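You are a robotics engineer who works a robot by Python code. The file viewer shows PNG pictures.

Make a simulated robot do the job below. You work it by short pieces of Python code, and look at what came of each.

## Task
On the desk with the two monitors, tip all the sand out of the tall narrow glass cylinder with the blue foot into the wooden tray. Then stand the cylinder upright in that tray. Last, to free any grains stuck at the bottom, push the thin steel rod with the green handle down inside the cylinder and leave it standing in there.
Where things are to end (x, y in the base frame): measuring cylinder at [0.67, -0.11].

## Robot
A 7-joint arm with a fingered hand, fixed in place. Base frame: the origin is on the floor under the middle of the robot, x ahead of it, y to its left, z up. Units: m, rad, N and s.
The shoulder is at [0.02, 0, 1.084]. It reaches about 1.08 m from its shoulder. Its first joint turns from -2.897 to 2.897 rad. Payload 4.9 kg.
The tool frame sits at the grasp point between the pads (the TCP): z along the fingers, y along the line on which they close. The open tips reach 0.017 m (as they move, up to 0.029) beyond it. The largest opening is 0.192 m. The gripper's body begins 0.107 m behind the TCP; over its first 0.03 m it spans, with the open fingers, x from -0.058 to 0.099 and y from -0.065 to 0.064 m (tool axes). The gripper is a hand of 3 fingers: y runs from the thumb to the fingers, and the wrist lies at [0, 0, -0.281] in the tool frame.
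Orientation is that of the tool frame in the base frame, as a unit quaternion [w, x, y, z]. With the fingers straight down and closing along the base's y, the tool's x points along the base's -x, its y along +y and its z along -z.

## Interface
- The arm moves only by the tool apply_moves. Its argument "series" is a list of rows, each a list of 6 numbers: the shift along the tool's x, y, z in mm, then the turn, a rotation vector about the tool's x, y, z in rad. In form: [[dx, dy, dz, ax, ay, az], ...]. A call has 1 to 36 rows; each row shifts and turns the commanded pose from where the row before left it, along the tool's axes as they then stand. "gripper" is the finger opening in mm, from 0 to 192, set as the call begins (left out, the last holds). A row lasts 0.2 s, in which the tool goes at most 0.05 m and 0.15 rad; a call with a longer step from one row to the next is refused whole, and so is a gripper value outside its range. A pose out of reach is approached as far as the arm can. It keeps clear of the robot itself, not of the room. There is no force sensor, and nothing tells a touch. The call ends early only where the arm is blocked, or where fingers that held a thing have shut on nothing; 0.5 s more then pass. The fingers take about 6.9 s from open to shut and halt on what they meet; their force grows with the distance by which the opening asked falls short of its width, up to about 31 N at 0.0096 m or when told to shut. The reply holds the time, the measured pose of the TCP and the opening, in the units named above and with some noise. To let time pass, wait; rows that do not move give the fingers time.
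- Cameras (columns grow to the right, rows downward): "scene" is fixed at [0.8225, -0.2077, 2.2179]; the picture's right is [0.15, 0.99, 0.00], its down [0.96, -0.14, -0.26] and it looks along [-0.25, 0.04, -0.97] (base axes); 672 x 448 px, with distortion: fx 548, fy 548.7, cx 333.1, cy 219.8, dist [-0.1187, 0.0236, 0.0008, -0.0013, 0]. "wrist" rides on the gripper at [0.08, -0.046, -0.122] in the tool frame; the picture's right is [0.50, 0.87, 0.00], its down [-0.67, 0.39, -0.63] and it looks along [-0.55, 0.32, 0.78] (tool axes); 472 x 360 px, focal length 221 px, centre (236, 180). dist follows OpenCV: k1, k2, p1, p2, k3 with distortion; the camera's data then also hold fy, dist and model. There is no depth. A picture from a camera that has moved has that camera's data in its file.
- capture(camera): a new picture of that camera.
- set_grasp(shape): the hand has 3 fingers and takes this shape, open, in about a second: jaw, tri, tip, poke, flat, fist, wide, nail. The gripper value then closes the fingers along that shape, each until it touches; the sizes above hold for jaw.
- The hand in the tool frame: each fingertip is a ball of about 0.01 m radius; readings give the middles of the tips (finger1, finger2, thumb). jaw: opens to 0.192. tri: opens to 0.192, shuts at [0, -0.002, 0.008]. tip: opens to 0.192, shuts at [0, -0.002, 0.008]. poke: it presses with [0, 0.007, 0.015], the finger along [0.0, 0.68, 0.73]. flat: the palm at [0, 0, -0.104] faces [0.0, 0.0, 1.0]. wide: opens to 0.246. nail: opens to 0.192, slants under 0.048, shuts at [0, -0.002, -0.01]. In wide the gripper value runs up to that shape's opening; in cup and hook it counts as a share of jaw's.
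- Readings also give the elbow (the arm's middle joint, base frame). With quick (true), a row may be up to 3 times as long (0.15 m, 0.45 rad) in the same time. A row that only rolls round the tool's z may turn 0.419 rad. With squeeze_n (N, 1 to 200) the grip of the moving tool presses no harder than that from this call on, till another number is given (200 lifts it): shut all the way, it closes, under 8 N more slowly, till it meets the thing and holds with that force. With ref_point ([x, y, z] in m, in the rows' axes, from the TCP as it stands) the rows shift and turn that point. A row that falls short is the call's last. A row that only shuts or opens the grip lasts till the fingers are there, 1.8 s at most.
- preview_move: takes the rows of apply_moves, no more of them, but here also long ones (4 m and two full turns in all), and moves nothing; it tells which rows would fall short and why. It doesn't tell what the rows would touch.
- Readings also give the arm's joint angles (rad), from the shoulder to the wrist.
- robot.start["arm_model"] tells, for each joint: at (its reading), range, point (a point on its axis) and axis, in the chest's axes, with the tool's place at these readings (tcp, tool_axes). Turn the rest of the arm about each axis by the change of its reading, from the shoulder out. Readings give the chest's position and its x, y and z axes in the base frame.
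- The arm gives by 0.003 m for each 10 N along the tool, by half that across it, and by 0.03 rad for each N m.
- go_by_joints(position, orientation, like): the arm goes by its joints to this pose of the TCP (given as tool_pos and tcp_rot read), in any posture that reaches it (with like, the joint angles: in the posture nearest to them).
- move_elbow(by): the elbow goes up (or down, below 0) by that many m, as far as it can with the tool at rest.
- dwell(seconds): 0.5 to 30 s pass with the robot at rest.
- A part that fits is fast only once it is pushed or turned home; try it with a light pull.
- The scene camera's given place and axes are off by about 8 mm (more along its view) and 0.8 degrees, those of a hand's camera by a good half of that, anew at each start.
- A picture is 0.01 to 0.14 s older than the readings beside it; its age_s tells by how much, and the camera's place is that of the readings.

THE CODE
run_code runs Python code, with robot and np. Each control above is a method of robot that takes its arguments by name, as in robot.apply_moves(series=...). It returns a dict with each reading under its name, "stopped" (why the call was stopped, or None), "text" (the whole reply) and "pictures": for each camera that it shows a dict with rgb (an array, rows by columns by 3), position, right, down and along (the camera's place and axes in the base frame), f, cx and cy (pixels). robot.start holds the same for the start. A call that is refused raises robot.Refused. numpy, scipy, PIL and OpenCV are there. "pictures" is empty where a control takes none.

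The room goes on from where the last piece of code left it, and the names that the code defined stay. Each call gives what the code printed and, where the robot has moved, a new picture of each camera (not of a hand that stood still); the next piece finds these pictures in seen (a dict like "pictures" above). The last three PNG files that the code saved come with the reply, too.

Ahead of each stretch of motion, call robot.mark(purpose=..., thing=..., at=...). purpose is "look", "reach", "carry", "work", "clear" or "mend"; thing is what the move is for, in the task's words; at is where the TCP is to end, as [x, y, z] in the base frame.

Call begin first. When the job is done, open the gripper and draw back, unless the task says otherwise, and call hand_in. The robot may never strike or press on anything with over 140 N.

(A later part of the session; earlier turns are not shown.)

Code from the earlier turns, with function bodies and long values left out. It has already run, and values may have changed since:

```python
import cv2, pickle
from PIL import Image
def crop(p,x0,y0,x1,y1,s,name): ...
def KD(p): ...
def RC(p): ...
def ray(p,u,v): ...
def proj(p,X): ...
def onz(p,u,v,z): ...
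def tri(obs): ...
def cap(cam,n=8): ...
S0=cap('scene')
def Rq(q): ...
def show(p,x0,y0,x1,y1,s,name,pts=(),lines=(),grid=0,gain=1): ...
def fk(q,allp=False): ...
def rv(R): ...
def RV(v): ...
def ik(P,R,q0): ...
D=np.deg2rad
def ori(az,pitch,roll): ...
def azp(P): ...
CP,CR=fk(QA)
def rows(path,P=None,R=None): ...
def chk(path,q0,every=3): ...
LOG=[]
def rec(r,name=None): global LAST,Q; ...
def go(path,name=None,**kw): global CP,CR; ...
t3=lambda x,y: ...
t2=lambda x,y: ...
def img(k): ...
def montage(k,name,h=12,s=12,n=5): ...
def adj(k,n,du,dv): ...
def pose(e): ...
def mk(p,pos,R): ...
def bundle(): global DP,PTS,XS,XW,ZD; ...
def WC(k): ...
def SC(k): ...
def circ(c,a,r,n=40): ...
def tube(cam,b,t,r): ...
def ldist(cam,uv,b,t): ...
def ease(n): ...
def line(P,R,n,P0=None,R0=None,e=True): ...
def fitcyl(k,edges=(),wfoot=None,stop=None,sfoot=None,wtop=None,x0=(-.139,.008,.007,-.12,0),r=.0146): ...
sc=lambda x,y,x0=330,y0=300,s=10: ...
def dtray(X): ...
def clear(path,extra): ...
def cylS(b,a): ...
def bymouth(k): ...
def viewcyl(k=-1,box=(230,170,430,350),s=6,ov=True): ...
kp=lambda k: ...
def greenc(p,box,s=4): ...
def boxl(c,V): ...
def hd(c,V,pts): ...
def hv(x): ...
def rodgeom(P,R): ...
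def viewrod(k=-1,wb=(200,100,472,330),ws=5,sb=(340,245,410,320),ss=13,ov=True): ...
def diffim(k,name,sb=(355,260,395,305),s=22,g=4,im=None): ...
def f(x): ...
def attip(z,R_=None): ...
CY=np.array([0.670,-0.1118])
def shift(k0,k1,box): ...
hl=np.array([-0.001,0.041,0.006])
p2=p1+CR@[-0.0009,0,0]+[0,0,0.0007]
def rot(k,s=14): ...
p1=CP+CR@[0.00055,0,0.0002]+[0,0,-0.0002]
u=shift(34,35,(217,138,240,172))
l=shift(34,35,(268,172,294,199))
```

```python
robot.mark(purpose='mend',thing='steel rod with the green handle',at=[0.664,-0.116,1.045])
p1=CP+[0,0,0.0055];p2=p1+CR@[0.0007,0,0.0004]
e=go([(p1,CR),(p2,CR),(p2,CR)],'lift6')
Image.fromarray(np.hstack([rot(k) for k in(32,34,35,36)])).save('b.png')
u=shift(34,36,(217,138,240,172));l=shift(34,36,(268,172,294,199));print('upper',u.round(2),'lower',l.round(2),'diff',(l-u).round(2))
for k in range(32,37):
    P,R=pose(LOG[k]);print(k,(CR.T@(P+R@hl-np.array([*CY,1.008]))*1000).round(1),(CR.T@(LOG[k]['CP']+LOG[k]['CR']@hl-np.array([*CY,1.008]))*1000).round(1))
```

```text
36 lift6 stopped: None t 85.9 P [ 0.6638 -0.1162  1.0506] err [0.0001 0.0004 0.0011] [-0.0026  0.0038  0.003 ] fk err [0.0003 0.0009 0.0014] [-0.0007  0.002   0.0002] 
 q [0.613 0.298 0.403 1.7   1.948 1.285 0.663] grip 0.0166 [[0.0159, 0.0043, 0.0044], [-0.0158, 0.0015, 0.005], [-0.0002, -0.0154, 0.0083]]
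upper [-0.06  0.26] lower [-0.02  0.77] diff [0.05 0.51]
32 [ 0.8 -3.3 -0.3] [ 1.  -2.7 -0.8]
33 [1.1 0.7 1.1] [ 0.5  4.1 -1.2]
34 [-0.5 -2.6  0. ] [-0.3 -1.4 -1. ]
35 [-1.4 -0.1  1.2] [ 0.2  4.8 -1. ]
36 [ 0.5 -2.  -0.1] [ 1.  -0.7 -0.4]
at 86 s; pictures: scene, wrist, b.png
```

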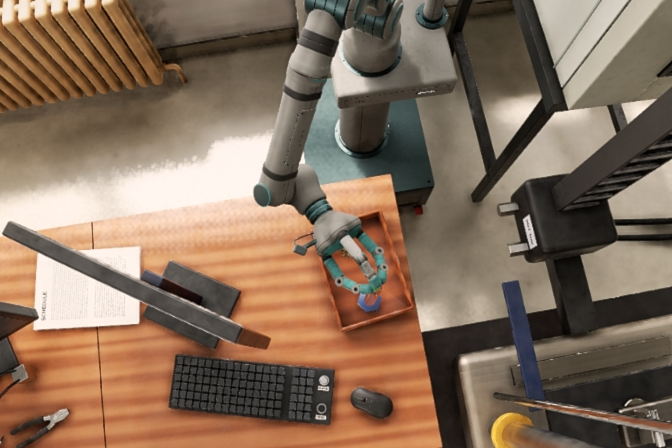

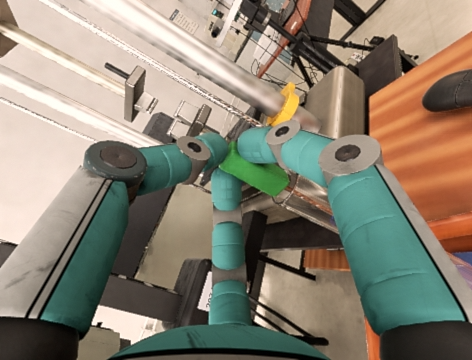

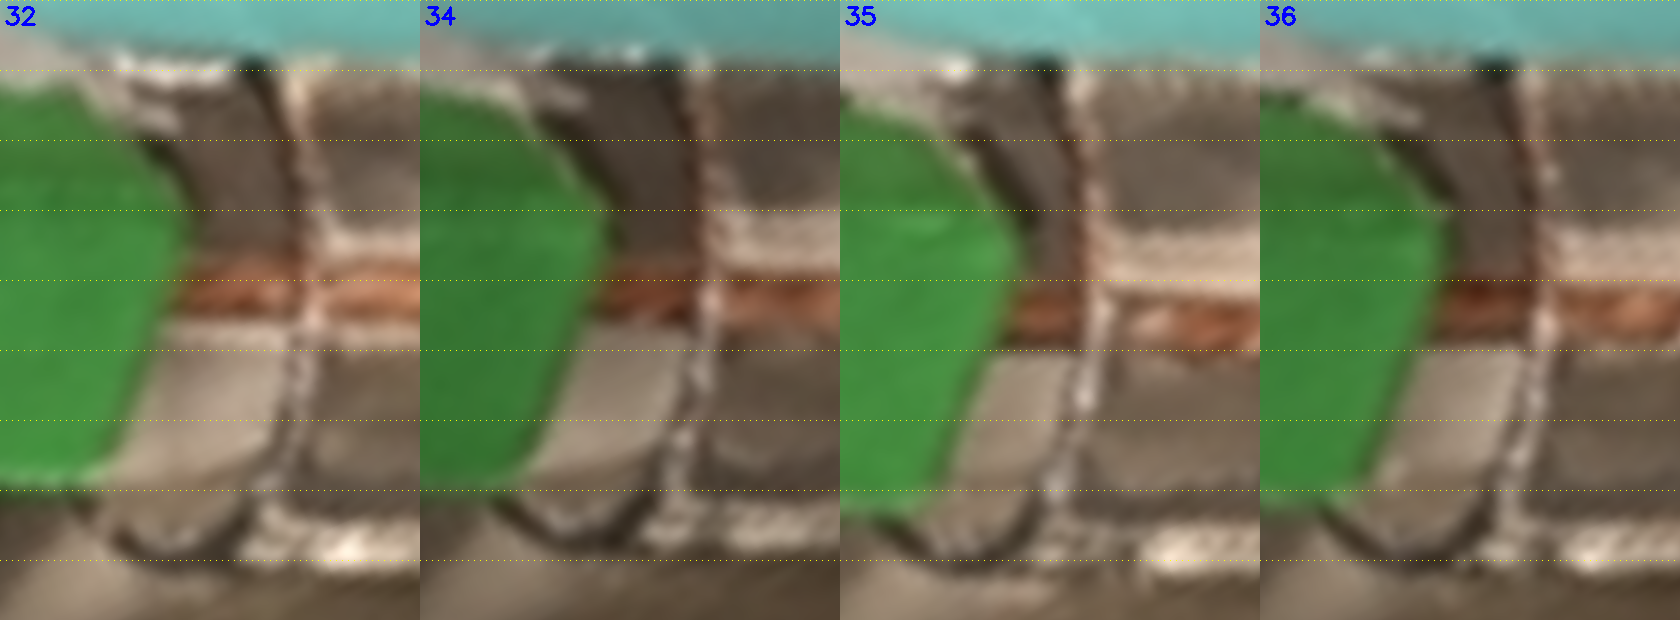

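```python
robot.mark(purpose='work',thing='steel rod with the green handle',at=[0.664,-0.117,1.044])
p1=CP+CR@[0.0005,0,0.0003]
e=go([(p1,CR),(p1+[0,0,-.0004],CR)]+line(p1+[0,0,-0.0055],CR,4,p1+[0,0,-.0004],CR,e=False),'try6')
show(WC(-1),215,120,355,240,9,'a.png')
Image.fromarray(np.hstack([rot(k) for k in(33,35,36,37)])).save('b.png')
u=shift(36,37,(217,138,240,172));l=shift(36,37,(268,172,294,199));print('upper',u.round(2),'lower',l.round(2),'diff',(l-u).round(2))
```

```text
37 try6 stopped: None t 87.4 P [ 0.6667 -0.1156  1.0482] err [0.0025 0.0013 0.0042] [-0.0018 -0.0032 -0.0001] fk err [0.002  0.0013 0.0049] [-0.0018 -0.0044  0.0013] 
 q [0.611 0.309 0.405 1.691 1.953 1.29  0.654] grip 0.0169 [[0.0156, 0.0031, 0.0055], [-0.0158, 0.0015, 0.005], [-0.0002, -0.0154, 0.0083]]
upper [-1.51  0.02] lower [-1.12 -1.6 ] diff [ 0.39 -1.61]
at 87 s; pictures: scene, wrist, a.png, b.png
```

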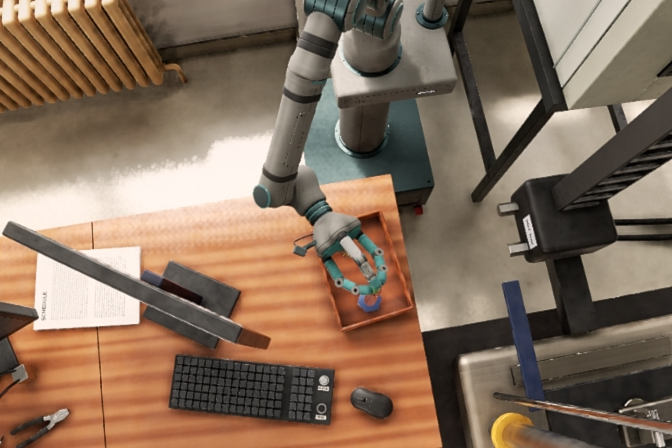

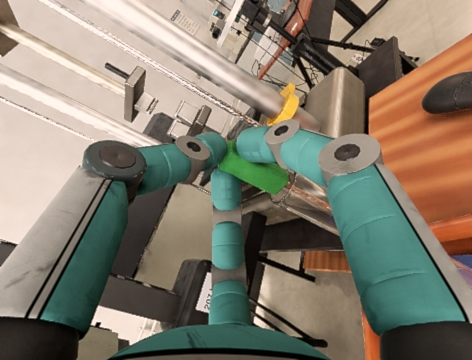

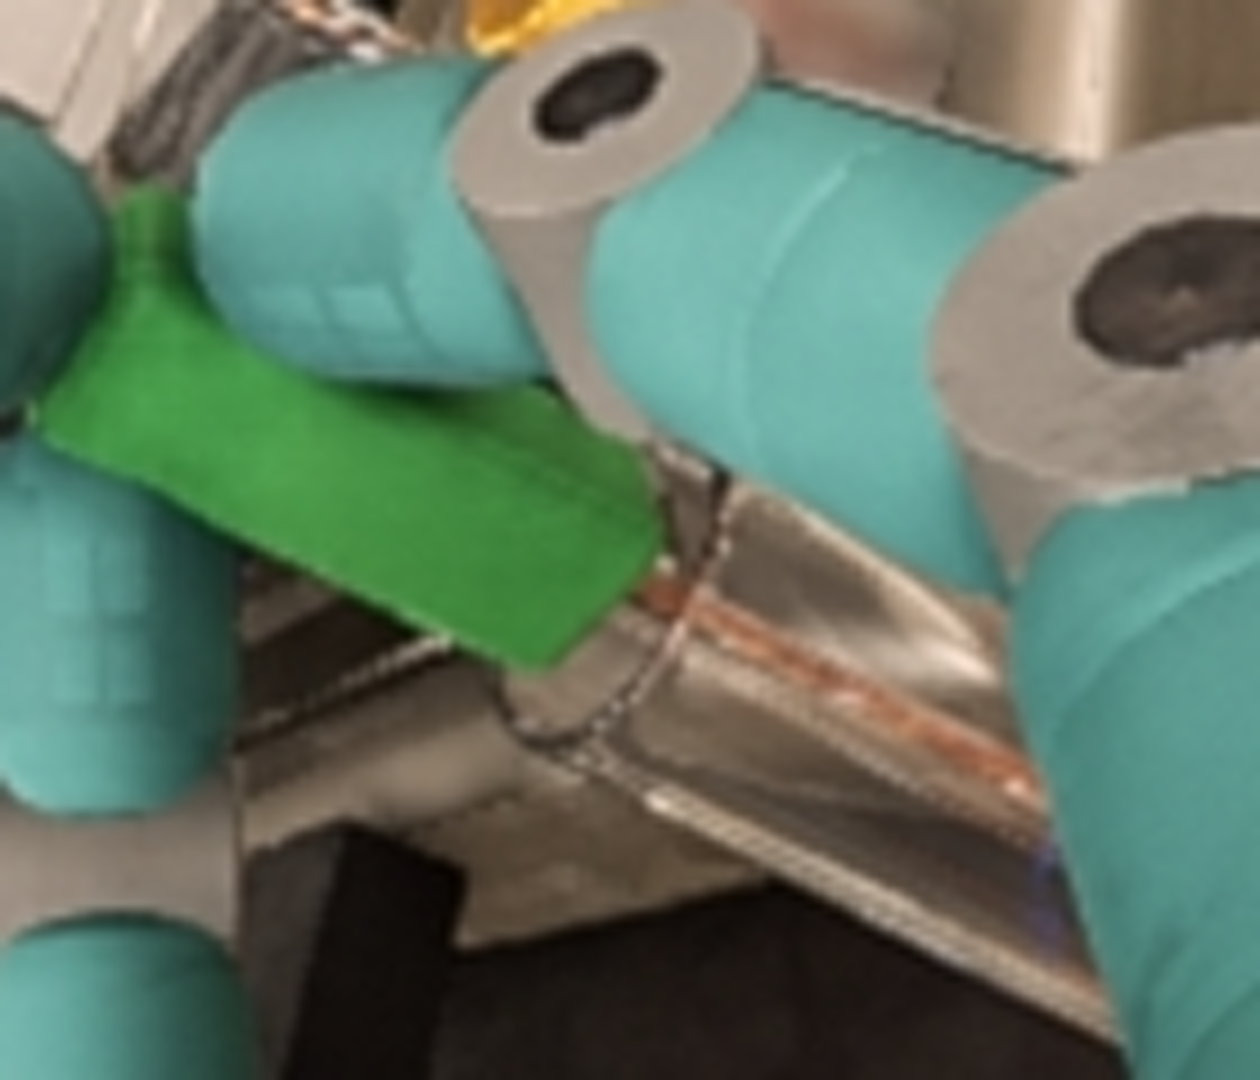

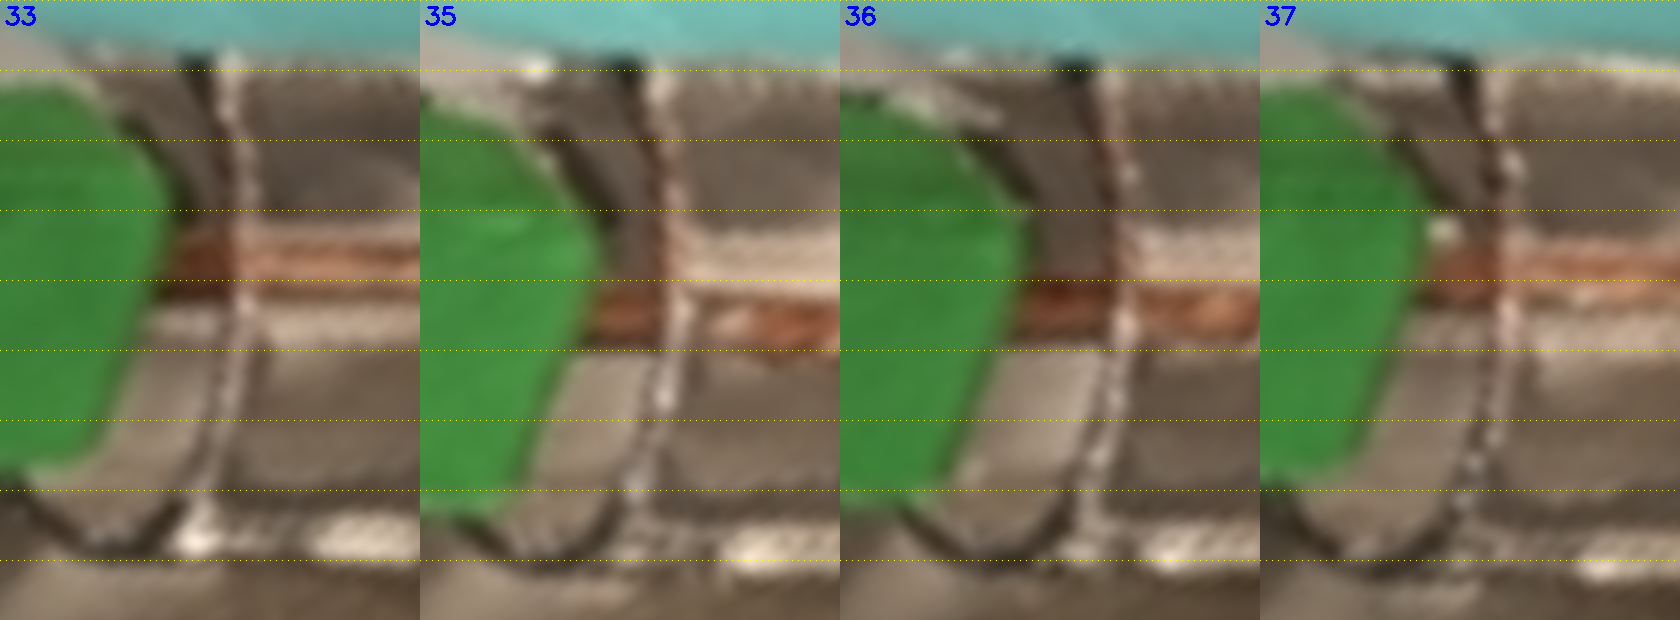

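```python
robot.mark(purpose='clear',thing='steel rod with the green handle',at=[0.56,-0.17,1.10])
e=go(line(CP+[0,0,0.0038],CR,2,e=False),'unload')
e=go([(CP,CR)],'release rod',gripper=56)
show(WC(-1),170,90,400,270,6,'a.png')
show(SC(-1),340,245,410,320,13,'b.png')
```

```text
38 unload stopped: None t 88.0 P [ 0.6661 -0.1151  1.0489] err [0.0019 0.0018 0.0011] [-0.0009  0.0012  0.0018] fk err [0.0012 0.0016 0.0012] [-0.0014  0.0002  0.0005] 
 q [0.611 0.304 0.405 1.695 1.951 1.286 0.658] grip 0.0169 [[0.0163, 0.0035, 0.0045], [-0.0158, 0.0015, 0.005], [-0.0002, -0.0154, 0.0083]]
39 release rod stopped: None t 89.3 P [ 0.6648 -0.1141  1.0481] err [0.0006 0.0028 0.0003] [0.0006 0.0036 0.0018] fk err [0.001  0.0016 0.0006] [ 0.0006  0.0027 -0.0001] 
 q [0.611 0.304 0.405 1.696 1.951 1.285 0.66 ] grip 0.0562 [[0.0326, 0.0183, 0.0079], [-0.033, 0.0183, 0.0071], [-0.0004, -0.0381, 0.008]]
at 89 s; pictures: scene, wrist, a.png, b.png
```

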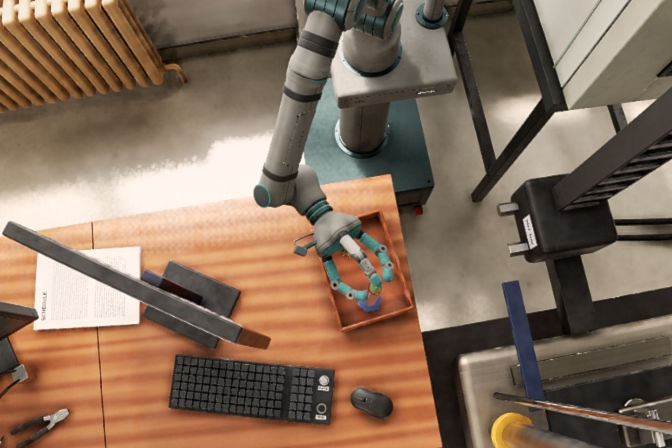

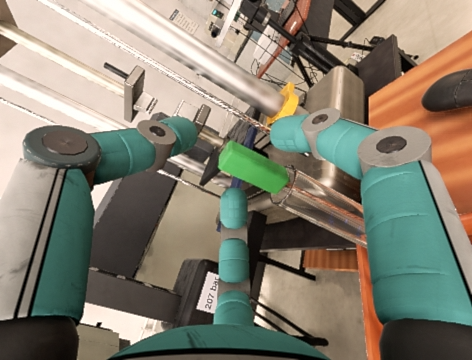

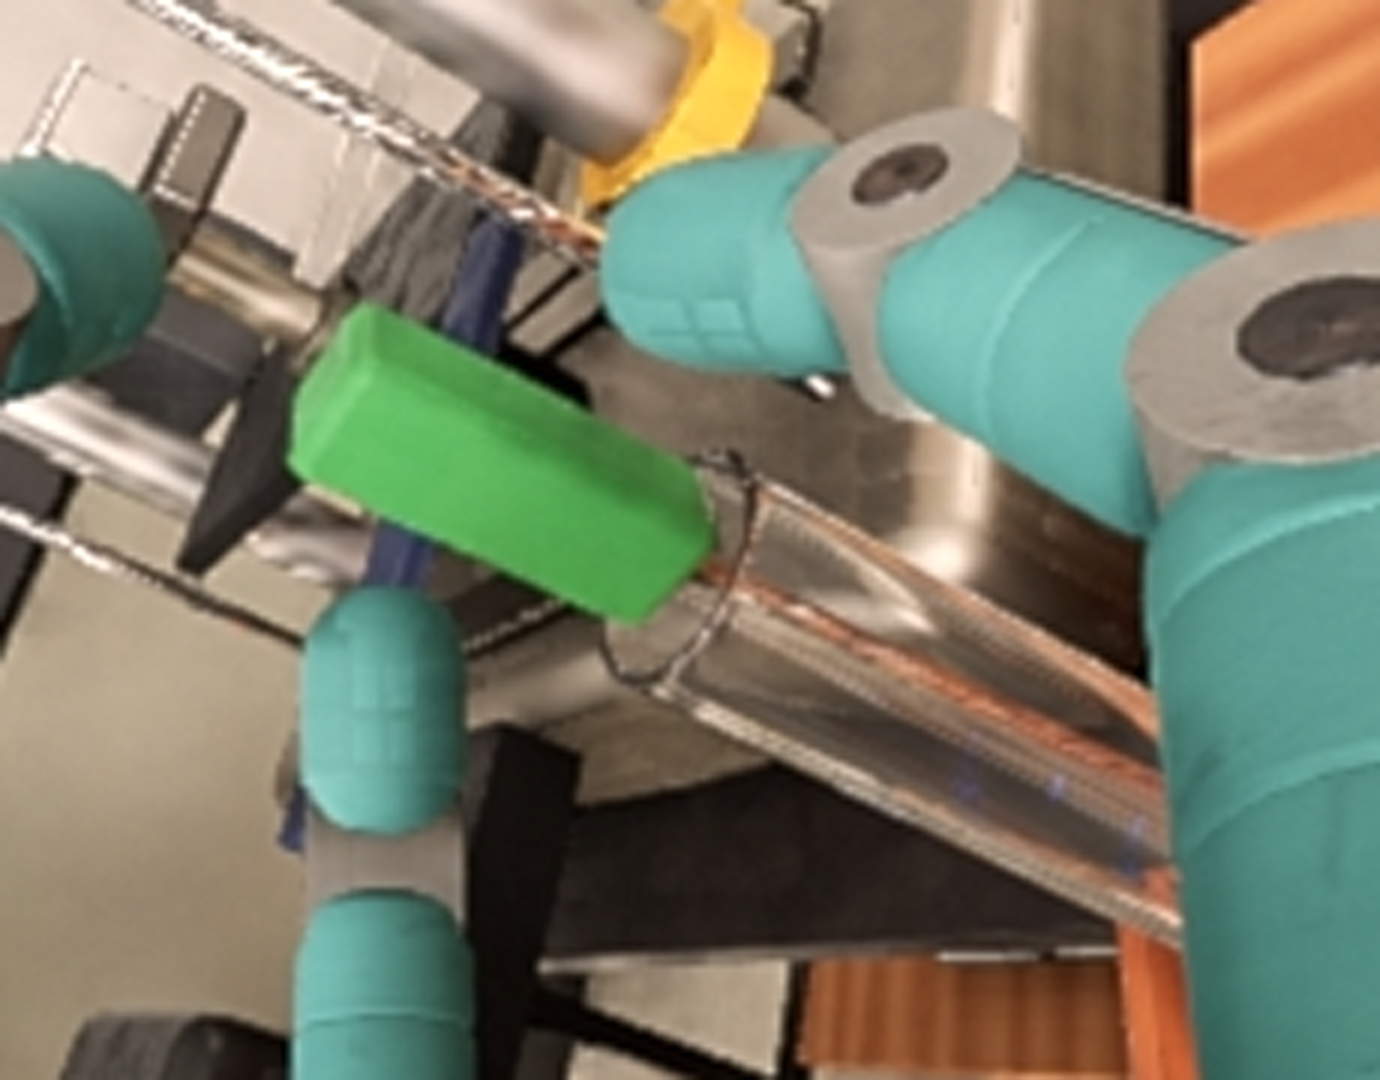

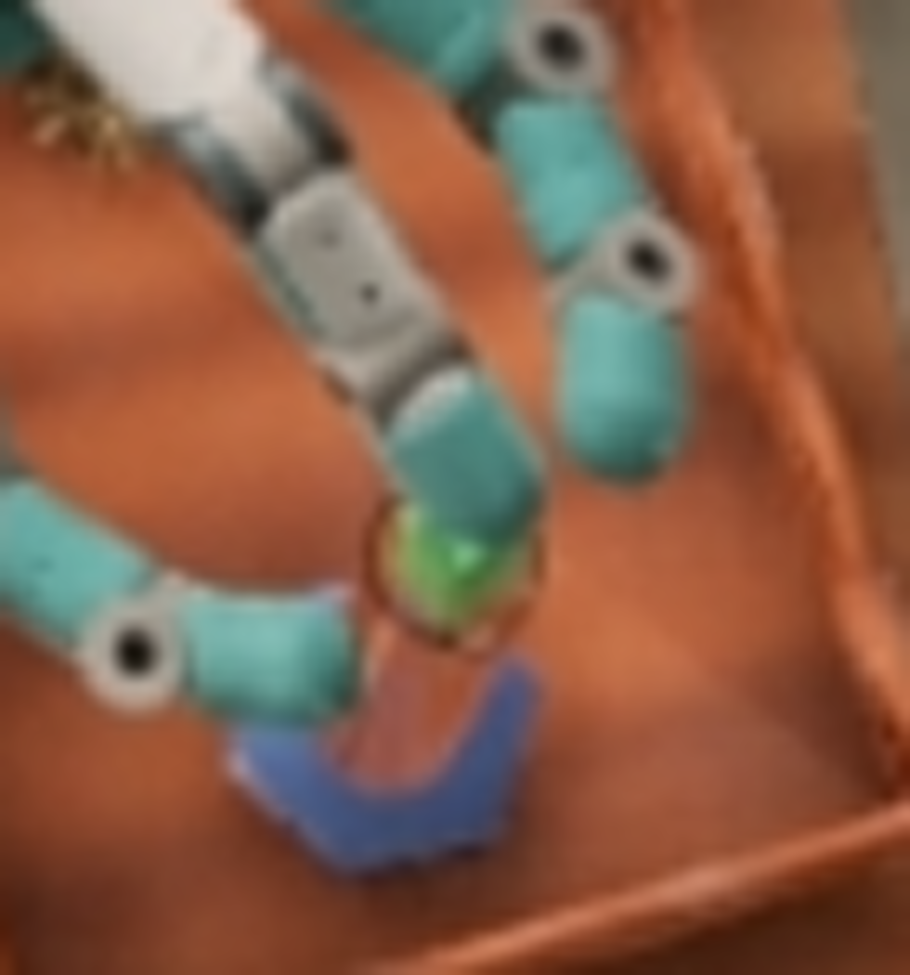

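```python
Pe=CP+CR@[0,0,-0.14]+[0,0,0.02]
robot.mark(purpose='clear',thing='steel rod with the green handle',at=Pe.tolist())
path=line(Pe,CR,9);chk(path,Q,9)
e=go(path,'retreat',gripper=120)
show(WC(-1),0,0,472,360,3,'a.png')
c=SC(-1);show(c,290,195,430,345,7,'b.png',pts=proj(c,[[.67,-.11,.762]]))
d=np.abs(e['S']['rgb'].astype(float)-S0['rgb']).max(2);Image.fromarray(cv2.resize(np.clip(d*3,0,255).astype(np.uint8),None,fx=2,fy=2)).save('c.png')
```

```text
9 rows; max step 23.4 0.0
8 [ 0.541 -0.183  1.063] [0.88 0.17 0.42 1.85 1.74 1.47 0.68] 0.0 0.0
40 retreat stopped: None t 91.6 P [ 0.5417 -0.1805  1.064 ] err [0.001  0.0022 0.0007] [ 0.0001  0.0055 -0.0001] fk err [0.0005 0.0019 0.0002] [ 0.0014  0.003  -0.001 ] 
 q [0.881 0.159 0.421 1.85  1.744 1.463 0.686] grip 0.1197 [[0.0601, 0.035, 0.007], [-0.0602, 0.0355, 0.0075], [0.0008, -0.0703, 0.0076]]
at 92 s; pictures: scene, wrist, a.png, b.png, c.png
```

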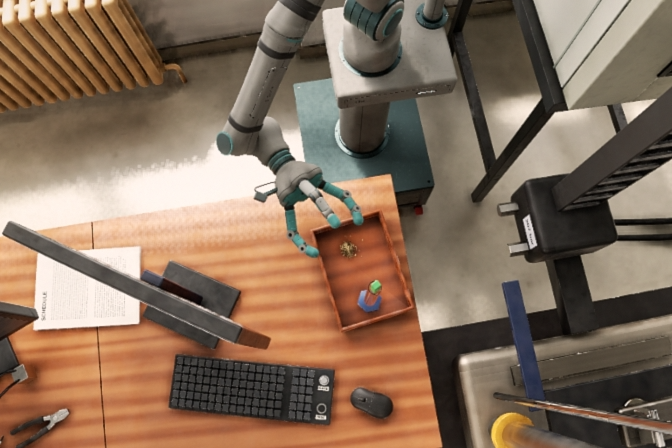

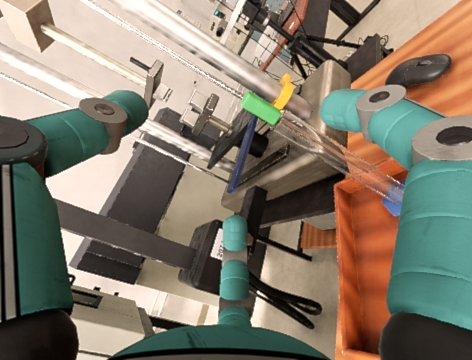

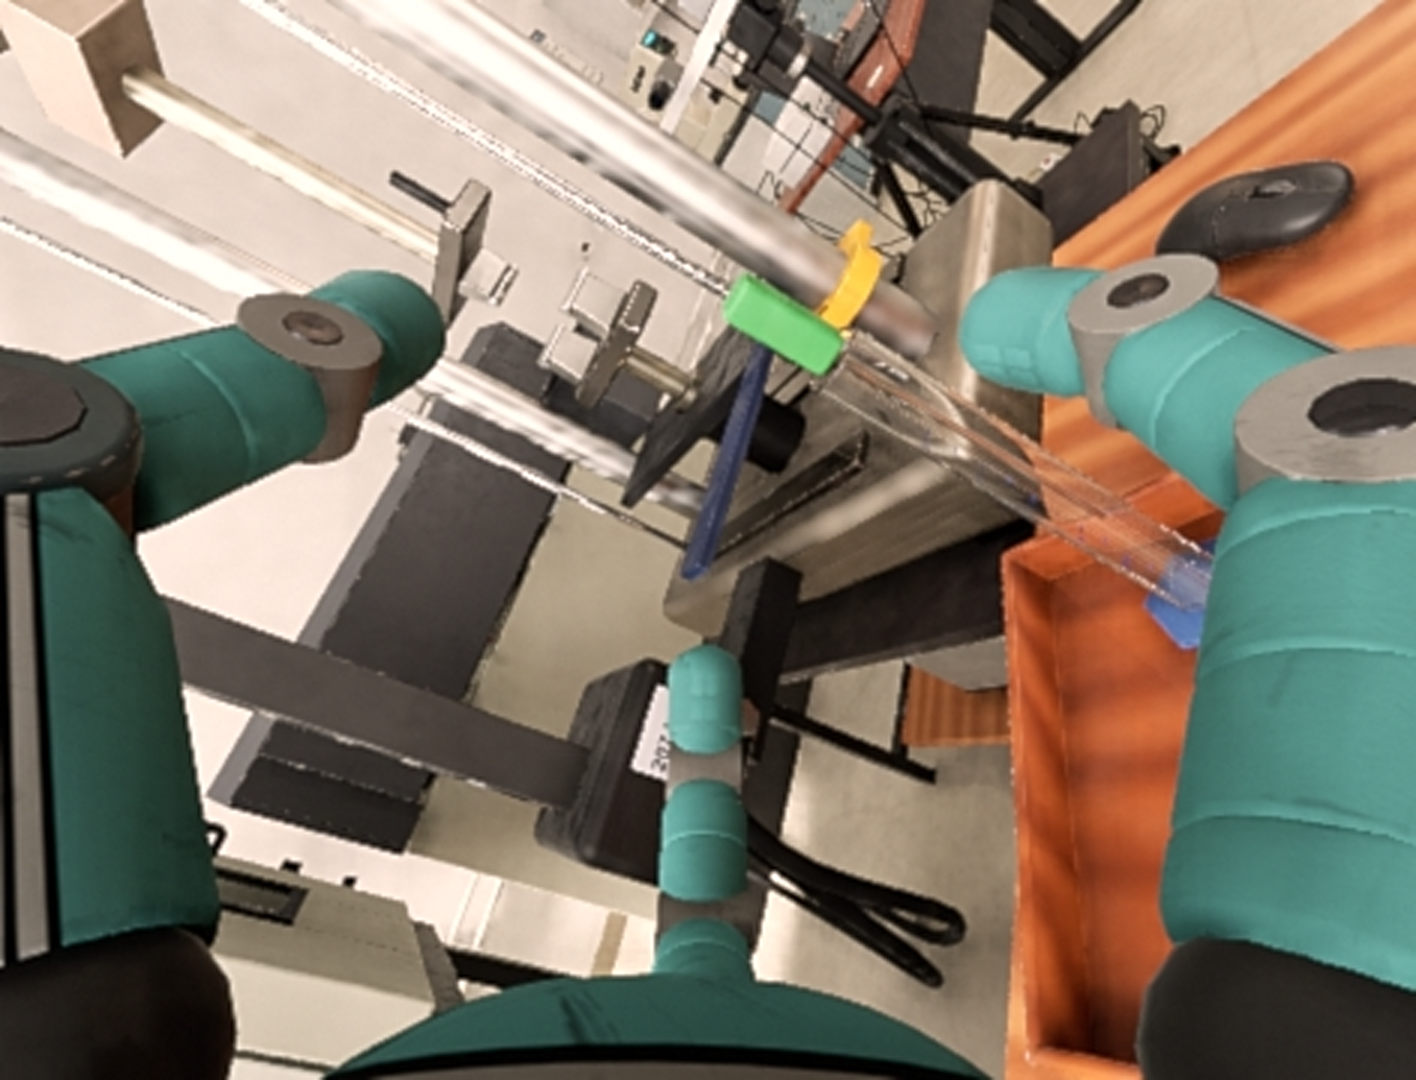

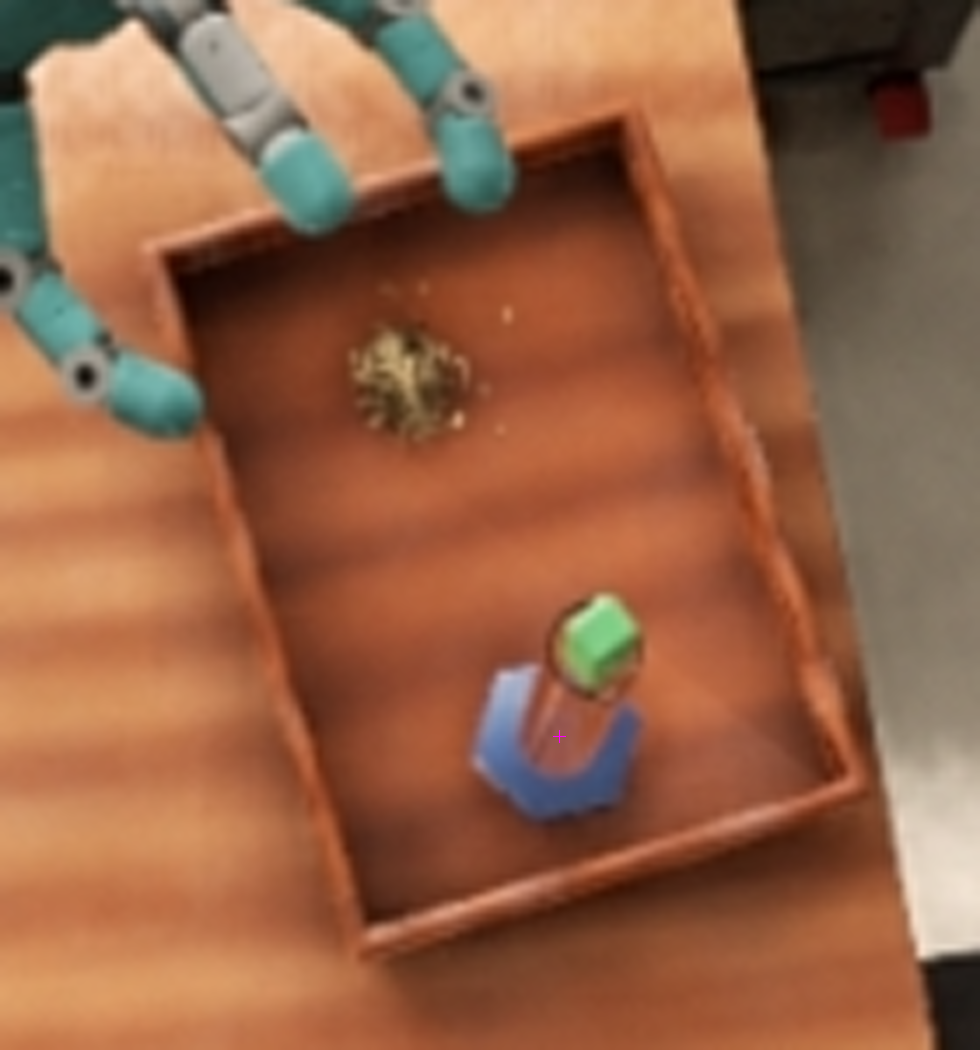

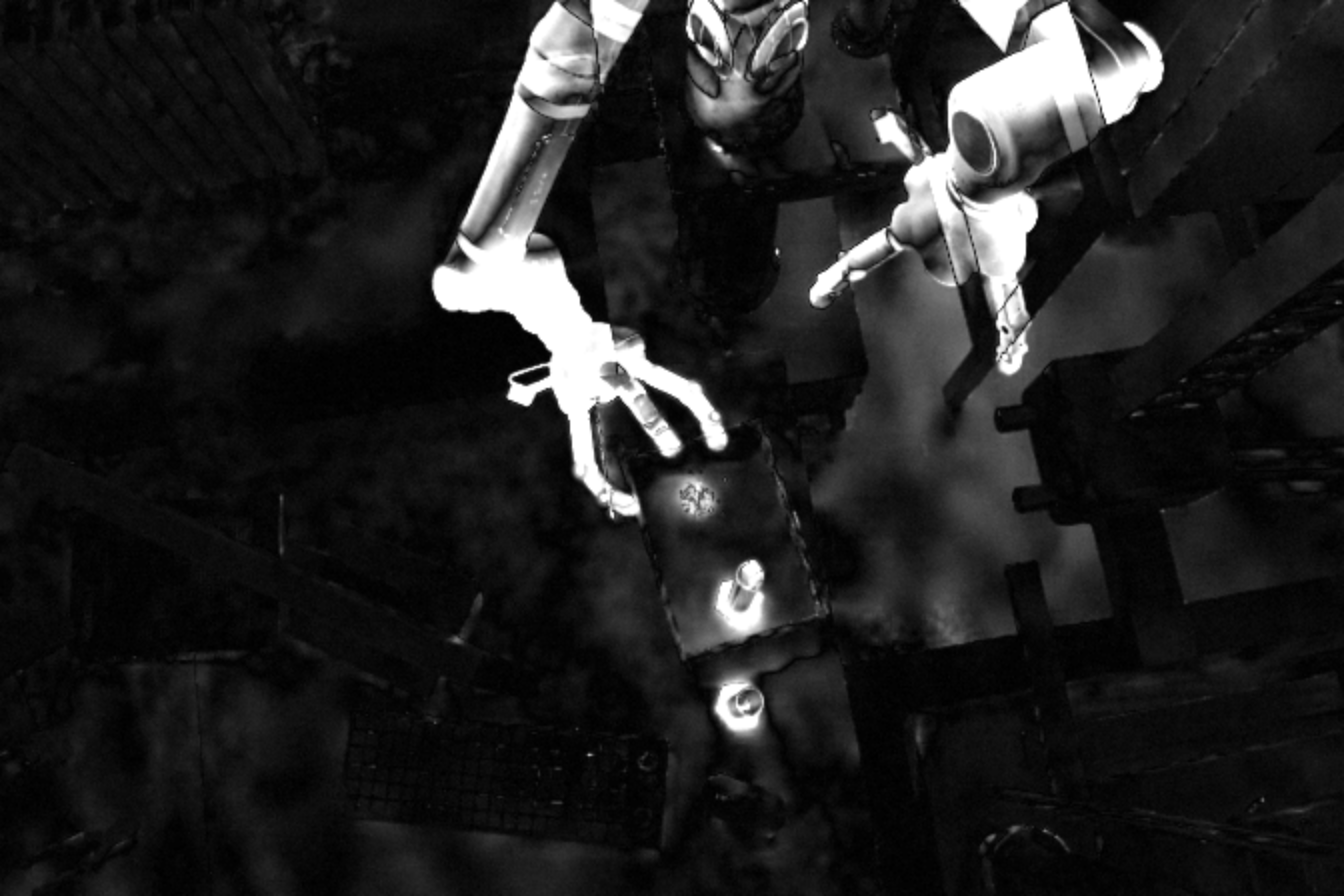

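```python
e=rec(robot.dwell(seconds=3),'final')
A=np.hstack([LOG[k]['W']['rgb'][75:225,230:415] for k in(40,41)])
Image.fromarray(cv2.resize(A,None,fx=4,fy=4,interpolation=cv2.INTER_CUBIC)).save('a.png')
print(shift(40,41,(236,86,286,128)))
```

```text
41 final stopped: None t 94.6 P [ 0.5416 -0.1808  1.0638] err [0.0009 0.0019 0.0005] [-0.0019  0.005   0.0018] fk err [0.0005 0.0019 0.0007] [-0.0007  0.0021  0.0011] 
 q [0.881 0.159 0.421 1.848 1.742 1.464 0.686] grip 0.1197 [[0.0601, 0.035, 0.007], [-0.0602, 0.0355, 0.0075], [0.0008, -0.0703, 0.0076]]
[-0.2889 -0.073 ]
at 95 s; pictures: scene, wrist, a.png
```

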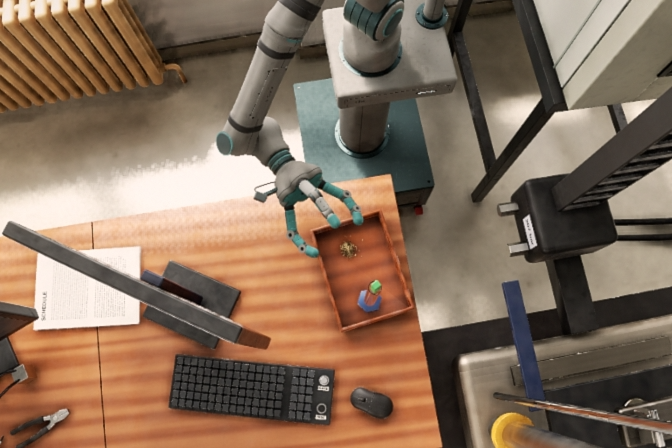

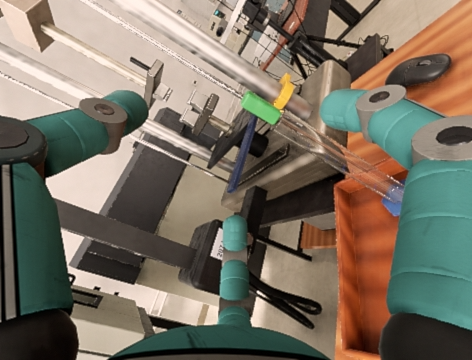

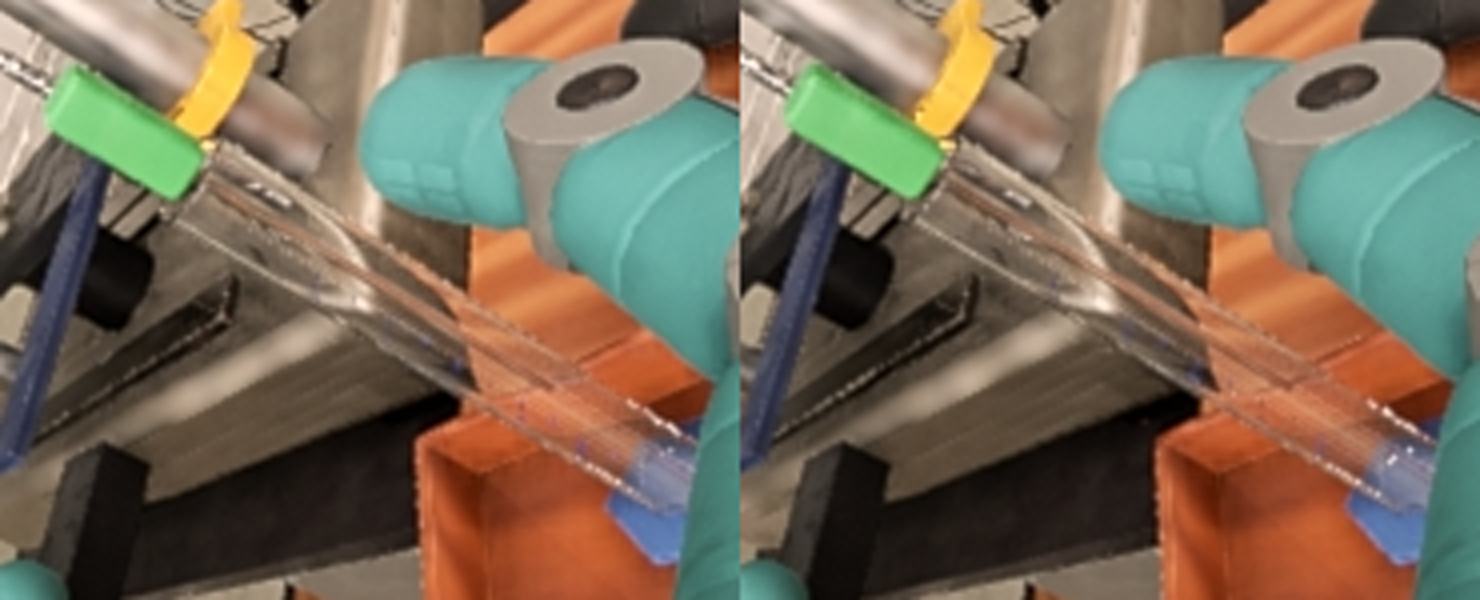

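Request:
hand_in()

```text
Handed in.
```

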